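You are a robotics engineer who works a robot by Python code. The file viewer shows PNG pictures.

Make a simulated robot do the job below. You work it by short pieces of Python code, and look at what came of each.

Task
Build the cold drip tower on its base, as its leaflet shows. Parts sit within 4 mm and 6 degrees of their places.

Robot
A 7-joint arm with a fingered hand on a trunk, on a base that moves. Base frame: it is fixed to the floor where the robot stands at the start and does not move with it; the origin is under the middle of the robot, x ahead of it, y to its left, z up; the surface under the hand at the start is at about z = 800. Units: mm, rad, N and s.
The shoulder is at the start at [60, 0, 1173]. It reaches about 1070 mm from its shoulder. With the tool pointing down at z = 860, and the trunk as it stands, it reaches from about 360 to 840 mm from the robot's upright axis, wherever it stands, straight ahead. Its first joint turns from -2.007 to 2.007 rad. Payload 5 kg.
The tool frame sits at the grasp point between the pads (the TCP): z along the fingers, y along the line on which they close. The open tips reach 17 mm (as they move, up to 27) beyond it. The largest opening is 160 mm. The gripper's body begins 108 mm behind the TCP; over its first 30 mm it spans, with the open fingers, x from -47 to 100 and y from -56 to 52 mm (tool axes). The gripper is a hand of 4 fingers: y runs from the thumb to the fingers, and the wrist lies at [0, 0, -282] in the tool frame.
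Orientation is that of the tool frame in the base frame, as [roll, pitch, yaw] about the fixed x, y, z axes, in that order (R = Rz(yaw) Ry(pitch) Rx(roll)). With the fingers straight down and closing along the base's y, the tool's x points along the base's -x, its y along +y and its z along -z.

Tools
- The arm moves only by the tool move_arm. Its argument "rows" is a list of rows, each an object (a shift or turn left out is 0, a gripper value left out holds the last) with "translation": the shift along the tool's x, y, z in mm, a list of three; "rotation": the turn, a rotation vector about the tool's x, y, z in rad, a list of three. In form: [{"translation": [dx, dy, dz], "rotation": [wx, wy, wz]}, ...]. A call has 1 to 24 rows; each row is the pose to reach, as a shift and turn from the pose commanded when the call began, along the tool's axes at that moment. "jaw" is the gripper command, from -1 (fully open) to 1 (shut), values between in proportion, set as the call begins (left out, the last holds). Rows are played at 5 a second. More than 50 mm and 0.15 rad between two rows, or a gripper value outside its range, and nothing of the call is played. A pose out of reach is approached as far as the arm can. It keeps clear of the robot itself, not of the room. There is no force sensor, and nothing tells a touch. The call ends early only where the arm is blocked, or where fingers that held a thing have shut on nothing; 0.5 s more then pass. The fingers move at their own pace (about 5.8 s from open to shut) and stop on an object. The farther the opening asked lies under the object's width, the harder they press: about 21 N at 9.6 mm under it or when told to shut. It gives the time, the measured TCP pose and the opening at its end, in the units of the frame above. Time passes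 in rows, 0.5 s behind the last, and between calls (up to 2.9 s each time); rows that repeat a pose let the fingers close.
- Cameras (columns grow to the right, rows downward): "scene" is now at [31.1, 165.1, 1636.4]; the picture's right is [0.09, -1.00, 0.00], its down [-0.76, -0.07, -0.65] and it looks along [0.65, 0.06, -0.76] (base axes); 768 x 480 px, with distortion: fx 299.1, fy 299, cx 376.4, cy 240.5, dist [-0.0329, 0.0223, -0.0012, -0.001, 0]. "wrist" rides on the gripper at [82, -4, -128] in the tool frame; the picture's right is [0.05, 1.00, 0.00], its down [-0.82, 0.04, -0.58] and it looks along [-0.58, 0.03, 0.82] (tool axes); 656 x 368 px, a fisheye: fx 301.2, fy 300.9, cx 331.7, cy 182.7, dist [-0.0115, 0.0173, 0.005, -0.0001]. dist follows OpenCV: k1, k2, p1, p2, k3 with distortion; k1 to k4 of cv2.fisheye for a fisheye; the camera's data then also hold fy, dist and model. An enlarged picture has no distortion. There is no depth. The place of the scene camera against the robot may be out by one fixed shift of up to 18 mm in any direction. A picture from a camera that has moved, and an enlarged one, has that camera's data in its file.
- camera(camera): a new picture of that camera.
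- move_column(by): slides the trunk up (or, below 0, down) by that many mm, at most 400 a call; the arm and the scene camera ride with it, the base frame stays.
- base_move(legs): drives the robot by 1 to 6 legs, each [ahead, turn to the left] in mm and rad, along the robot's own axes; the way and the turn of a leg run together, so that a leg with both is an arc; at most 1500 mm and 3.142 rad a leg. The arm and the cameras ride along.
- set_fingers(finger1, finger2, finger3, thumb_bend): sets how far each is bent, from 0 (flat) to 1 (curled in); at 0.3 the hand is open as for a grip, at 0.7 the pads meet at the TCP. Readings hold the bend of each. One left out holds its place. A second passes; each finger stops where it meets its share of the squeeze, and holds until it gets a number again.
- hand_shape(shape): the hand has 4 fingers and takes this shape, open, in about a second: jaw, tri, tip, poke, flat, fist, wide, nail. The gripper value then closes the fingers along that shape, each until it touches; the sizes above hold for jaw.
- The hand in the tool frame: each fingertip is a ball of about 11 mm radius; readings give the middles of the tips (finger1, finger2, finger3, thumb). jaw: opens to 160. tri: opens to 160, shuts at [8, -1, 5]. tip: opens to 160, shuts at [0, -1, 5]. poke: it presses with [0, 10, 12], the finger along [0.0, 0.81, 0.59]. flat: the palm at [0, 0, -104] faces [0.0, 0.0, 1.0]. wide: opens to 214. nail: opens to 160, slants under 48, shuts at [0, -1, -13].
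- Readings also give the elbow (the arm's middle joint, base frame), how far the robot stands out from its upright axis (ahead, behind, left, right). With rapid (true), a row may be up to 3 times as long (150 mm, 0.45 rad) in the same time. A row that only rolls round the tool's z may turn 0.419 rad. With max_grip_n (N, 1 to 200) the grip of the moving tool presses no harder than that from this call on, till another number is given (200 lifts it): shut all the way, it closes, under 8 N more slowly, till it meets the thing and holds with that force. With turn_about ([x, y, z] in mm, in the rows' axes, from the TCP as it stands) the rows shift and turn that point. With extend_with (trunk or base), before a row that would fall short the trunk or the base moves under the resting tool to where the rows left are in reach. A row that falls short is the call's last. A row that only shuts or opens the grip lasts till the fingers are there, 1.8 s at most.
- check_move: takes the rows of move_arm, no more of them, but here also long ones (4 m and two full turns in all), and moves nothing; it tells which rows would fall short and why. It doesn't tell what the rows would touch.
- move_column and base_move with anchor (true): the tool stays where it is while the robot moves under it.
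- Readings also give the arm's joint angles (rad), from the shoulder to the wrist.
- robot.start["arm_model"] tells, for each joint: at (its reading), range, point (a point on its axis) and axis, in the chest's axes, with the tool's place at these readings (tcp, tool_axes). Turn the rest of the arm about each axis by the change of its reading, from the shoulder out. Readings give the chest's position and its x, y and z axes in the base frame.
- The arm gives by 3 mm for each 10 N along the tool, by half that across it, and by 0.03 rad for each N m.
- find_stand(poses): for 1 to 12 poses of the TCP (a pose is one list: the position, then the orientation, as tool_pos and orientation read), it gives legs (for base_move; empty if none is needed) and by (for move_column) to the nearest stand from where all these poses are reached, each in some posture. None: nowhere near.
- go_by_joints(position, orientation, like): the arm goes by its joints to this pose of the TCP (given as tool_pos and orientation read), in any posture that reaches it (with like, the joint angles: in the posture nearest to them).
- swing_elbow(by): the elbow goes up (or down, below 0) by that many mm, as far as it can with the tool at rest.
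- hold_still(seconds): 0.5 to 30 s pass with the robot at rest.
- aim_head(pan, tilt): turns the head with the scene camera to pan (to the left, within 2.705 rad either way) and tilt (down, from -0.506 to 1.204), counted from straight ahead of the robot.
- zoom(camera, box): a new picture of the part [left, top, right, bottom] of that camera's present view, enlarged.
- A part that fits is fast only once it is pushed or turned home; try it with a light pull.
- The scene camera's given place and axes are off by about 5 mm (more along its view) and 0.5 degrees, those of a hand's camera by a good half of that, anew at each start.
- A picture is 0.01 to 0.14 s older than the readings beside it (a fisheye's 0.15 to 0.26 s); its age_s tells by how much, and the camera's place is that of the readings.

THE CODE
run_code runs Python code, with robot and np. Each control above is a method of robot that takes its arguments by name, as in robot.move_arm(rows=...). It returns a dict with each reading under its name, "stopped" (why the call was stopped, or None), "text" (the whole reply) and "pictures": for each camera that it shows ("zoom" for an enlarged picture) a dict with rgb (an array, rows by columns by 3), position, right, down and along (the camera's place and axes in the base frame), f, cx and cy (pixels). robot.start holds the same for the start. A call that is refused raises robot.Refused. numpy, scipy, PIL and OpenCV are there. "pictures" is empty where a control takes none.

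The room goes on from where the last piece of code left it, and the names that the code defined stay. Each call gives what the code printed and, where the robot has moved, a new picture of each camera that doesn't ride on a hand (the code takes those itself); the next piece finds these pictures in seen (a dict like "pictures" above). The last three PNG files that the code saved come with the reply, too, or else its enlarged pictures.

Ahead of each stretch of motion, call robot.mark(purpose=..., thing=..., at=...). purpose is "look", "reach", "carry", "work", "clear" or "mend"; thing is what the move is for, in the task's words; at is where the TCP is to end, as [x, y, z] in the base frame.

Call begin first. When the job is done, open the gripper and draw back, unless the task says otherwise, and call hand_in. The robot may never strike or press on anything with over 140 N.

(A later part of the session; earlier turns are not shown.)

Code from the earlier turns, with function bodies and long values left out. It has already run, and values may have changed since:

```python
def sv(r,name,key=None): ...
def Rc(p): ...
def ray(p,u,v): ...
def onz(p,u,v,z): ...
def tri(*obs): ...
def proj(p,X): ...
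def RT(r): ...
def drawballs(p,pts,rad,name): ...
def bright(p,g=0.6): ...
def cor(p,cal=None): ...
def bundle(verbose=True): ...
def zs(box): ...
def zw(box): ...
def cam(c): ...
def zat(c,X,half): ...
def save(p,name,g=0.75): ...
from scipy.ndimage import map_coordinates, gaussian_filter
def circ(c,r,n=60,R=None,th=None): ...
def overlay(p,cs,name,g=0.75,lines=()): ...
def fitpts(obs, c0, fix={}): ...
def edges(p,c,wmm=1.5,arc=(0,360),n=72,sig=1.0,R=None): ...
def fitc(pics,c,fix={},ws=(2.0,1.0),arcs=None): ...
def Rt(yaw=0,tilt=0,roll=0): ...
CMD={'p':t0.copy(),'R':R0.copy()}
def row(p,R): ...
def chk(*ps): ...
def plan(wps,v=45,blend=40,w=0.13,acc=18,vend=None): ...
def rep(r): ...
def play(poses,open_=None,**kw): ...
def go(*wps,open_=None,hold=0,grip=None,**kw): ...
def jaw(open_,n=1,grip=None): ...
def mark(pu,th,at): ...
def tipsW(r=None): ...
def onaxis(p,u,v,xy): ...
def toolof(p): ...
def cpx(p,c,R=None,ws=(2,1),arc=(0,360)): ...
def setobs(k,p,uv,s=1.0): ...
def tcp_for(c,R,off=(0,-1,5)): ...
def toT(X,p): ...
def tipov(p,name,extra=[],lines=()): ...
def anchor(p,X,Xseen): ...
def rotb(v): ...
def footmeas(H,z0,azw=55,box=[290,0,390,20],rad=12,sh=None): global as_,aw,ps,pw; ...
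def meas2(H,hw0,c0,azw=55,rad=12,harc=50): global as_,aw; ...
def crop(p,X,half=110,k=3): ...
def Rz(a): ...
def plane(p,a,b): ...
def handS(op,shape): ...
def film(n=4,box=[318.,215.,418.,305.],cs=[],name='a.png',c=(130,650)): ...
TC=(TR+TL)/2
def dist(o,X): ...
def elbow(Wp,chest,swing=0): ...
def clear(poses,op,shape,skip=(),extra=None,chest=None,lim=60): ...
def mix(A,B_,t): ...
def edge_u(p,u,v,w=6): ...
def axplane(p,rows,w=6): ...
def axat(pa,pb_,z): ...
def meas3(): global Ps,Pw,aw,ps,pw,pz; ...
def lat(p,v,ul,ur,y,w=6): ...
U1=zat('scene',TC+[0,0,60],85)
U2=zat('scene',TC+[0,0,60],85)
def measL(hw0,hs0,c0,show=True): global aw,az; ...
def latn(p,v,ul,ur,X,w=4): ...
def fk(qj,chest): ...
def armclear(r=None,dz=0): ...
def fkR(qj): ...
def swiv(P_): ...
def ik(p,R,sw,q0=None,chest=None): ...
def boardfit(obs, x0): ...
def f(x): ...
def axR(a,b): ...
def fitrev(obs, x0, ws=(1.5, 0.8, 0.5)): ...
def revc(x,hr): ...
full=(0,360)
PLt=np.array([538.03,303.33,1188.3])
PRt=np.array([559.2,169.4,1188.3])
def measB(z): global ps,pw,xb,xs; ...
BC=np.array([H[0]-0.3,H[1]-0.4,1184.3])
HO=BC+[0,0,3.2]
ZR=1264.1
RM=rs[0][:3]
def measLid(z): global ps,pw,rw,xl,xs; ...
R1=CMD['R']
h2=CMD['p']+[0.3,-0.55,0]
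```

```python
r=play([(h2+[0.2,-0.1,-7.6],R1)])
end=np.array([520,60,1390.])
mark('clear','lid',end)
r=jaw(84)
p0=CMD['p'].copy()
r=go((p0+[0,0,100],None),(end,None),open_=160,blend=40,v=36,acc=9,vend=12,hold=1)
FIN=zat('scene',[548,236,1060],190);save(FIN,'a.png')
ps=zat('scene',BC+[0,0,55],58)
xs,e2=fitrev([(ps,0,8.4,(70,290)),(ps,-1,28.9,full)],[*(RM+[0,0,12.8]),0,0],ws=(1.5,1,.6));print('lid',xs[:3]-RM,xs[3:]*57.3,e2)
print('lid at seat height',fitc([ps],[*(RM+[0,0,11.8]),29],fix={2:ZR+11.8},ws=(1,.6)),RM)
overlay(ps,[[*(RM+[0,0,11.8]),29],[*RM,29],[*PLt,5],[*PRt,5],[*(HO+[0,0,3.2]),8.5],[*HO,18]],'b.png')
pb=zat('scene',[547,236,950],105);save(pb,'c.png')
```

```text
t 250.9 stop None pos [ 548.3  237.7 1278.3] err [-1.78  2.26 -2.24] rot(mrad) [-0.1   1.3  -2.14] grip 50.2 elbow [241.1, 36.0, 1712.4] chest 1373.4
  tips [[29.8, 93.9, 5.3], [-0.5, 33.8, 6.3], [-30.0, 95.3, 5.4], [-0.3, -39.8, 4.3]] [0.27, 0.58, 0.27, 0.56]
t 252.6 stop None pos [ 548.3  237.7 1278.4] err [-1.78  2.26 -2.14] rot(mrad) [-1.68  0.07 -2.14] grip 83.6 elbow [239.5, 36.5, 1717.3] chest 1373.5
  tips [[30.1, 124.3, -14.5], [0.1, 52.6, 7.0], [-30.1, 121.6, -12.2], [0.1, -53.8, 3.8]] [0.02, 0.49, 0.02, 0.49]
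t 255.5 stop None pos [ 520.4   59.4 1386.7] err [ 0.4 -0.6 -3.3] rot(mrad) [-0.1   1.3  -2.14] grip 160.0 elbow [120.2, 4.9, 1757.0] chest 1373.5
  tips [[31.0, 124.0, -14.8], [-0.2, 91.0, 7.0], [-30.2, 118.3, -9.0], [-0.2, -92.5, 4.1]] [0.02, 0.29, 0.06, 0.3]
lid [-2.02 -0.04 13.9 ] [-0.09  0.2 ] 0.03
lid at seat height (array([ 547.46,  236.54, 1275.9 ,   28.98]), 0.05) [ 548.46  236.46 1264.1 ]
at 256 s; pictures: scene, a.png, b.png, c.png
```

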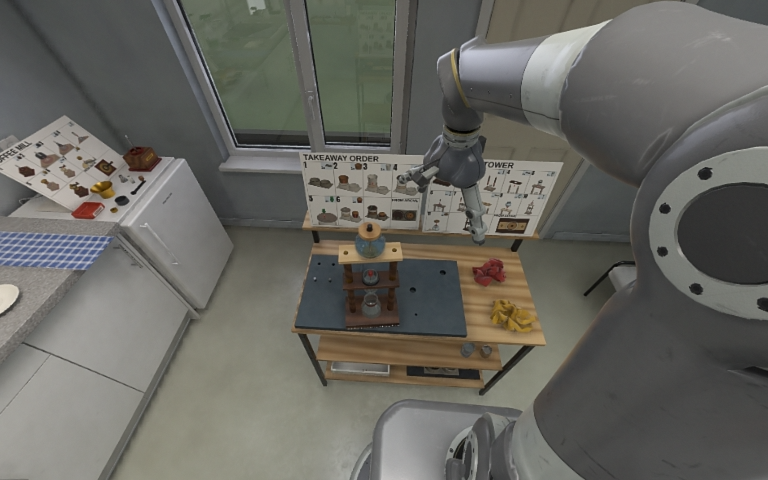

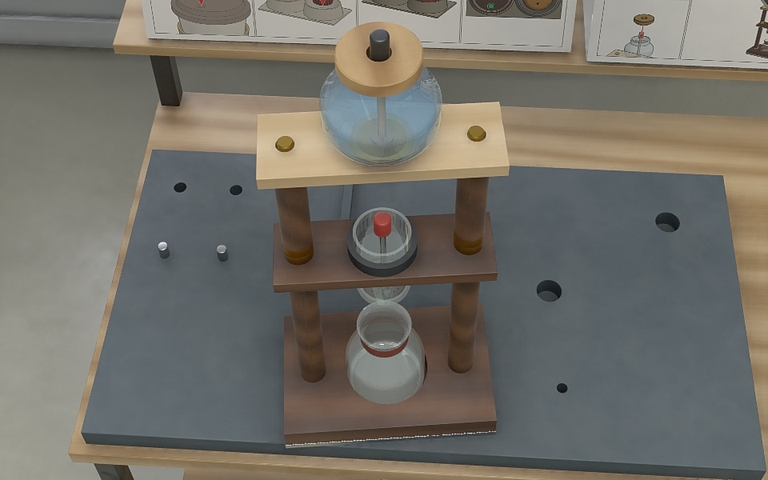

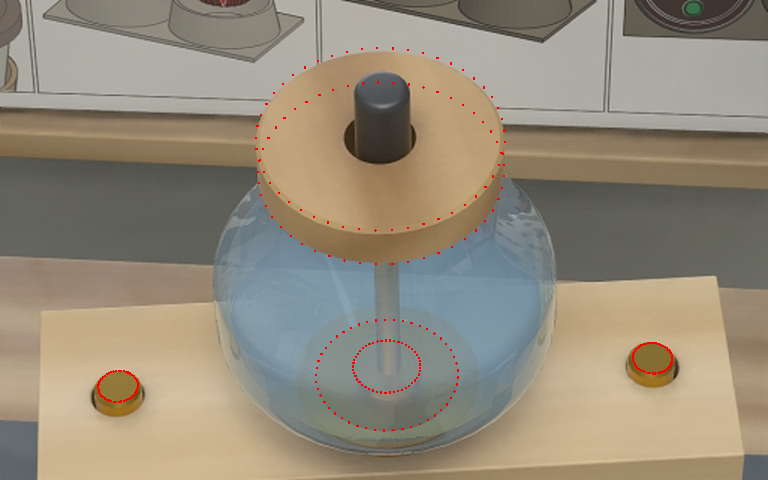

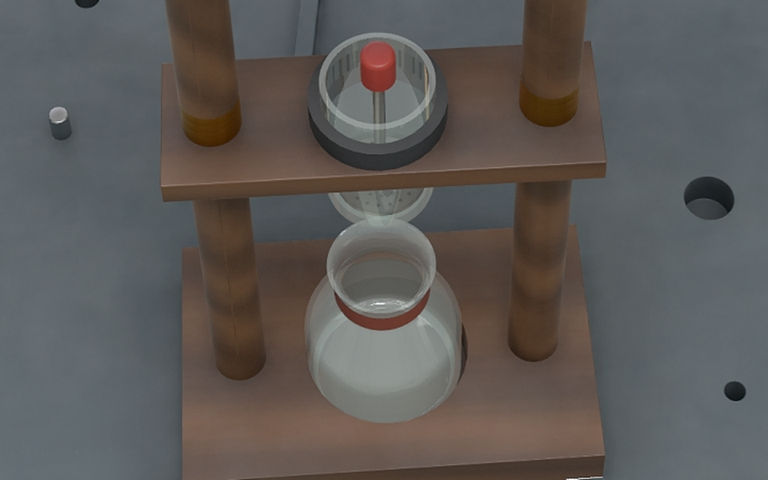

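```python
q=cor(pb)
C=np.array([onz(q,*uv,851.9) for uv in [(183,249),(577,224),(603,455),(181,480)]]);Bc=C.mean(0);print('base centre',Bc)
fl2=fitpts([(pb,[(215,360),(223,374),(240,380),(258,373),(266,358)])],[537,303,851.9,12],{2:851.9,3:12})[0];fr2=fitpts([(pb,[(508,341),(516,356),(533,362),(551,355),(558,340)])],[558,169,851.9,12],{2:851.9,3:12})[0];print('feet',fl2,fr2)
print('carafe',fitc([pb],[547,237.6,928.5,24.1],fix={2:928.5},ws=(1.5,.8))[0][:2]-Bc[:2])
print('cup',fitc([pb],[548.5,236.3,1069.3,23.1],fix={2:1069.3},ws=(1.2,.7))[0][:2]-Bc[:2])
print('filter knob top',tri((cor(U1),382,310),(cor(U2),384,298),(q,378,53)),onaxis(pb,378,53,TC[:2]))
print('short post feet',fitpts([(pb,[(183,122),(192,139),(212,146),(233,138),(241,121)])],[537,303,1048,12],{2:1048,3:12})[0][:2]-fl2[:2],fitpts([(pb,[(519,102),(528,119),(548,126),(569,118),(578,101)])],[558,169,1048,12],{2:1048,3:12})[0][:2]-fr2[:2])
print('top pins',PLt[:2]-fl2[:2],PRt[:2]-fr2[:2],'bulb',RM[:2]-Bc[:2],'lid',np.array([547.46,236.54])-Bc[:2])
print('valve knob top',onaxis(ps,381,89,RM[:2]+[0.5,0]),'expected z',1187.5+102.7)
A=zs([325.,205.,415.,330.]);B_=zs([325.,205.,415.,330.]);print(np.abs(gaussian_filter(A['rgb'].astype(float)-B_['rgb'],(2,2,0))).max())
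wf=cam('wrist');save(zw([330,0,640,20]),'a.png')
```

```text
base centre [547.22 235.89 851.9 ]
feet [537.   302.85 851.9   12.  ] [558.1  168.66 851.9   12.  ]
carafe [0.03 1.71]
cup [1.59 1.69]
filter knob top (array([ 548.58,  237.04, 1087.96]), np.float64(0.6)) [ 548.64  236.82 1088.05]
short post feet [ 1.06 -0.14] [1.14 0.83]
top pins [1.03 0.48] [1.1  0.74] bulb [1.24 0.58] lid [0.24 0.65]
valve knob top [ 549.    236.13 1291.53] expected z 1290.2
1.2500006083800332
at 256 s; pictures: a.png
```

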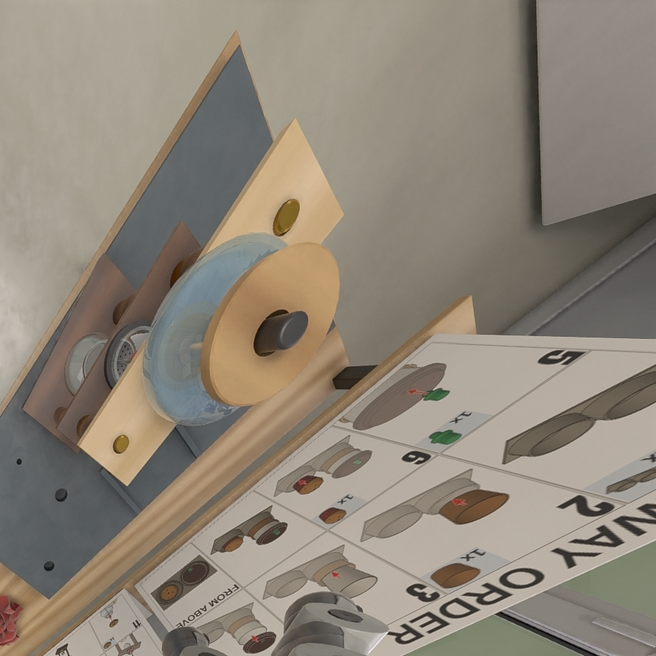

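Request:
hand_in()

```text
Handed in.
```

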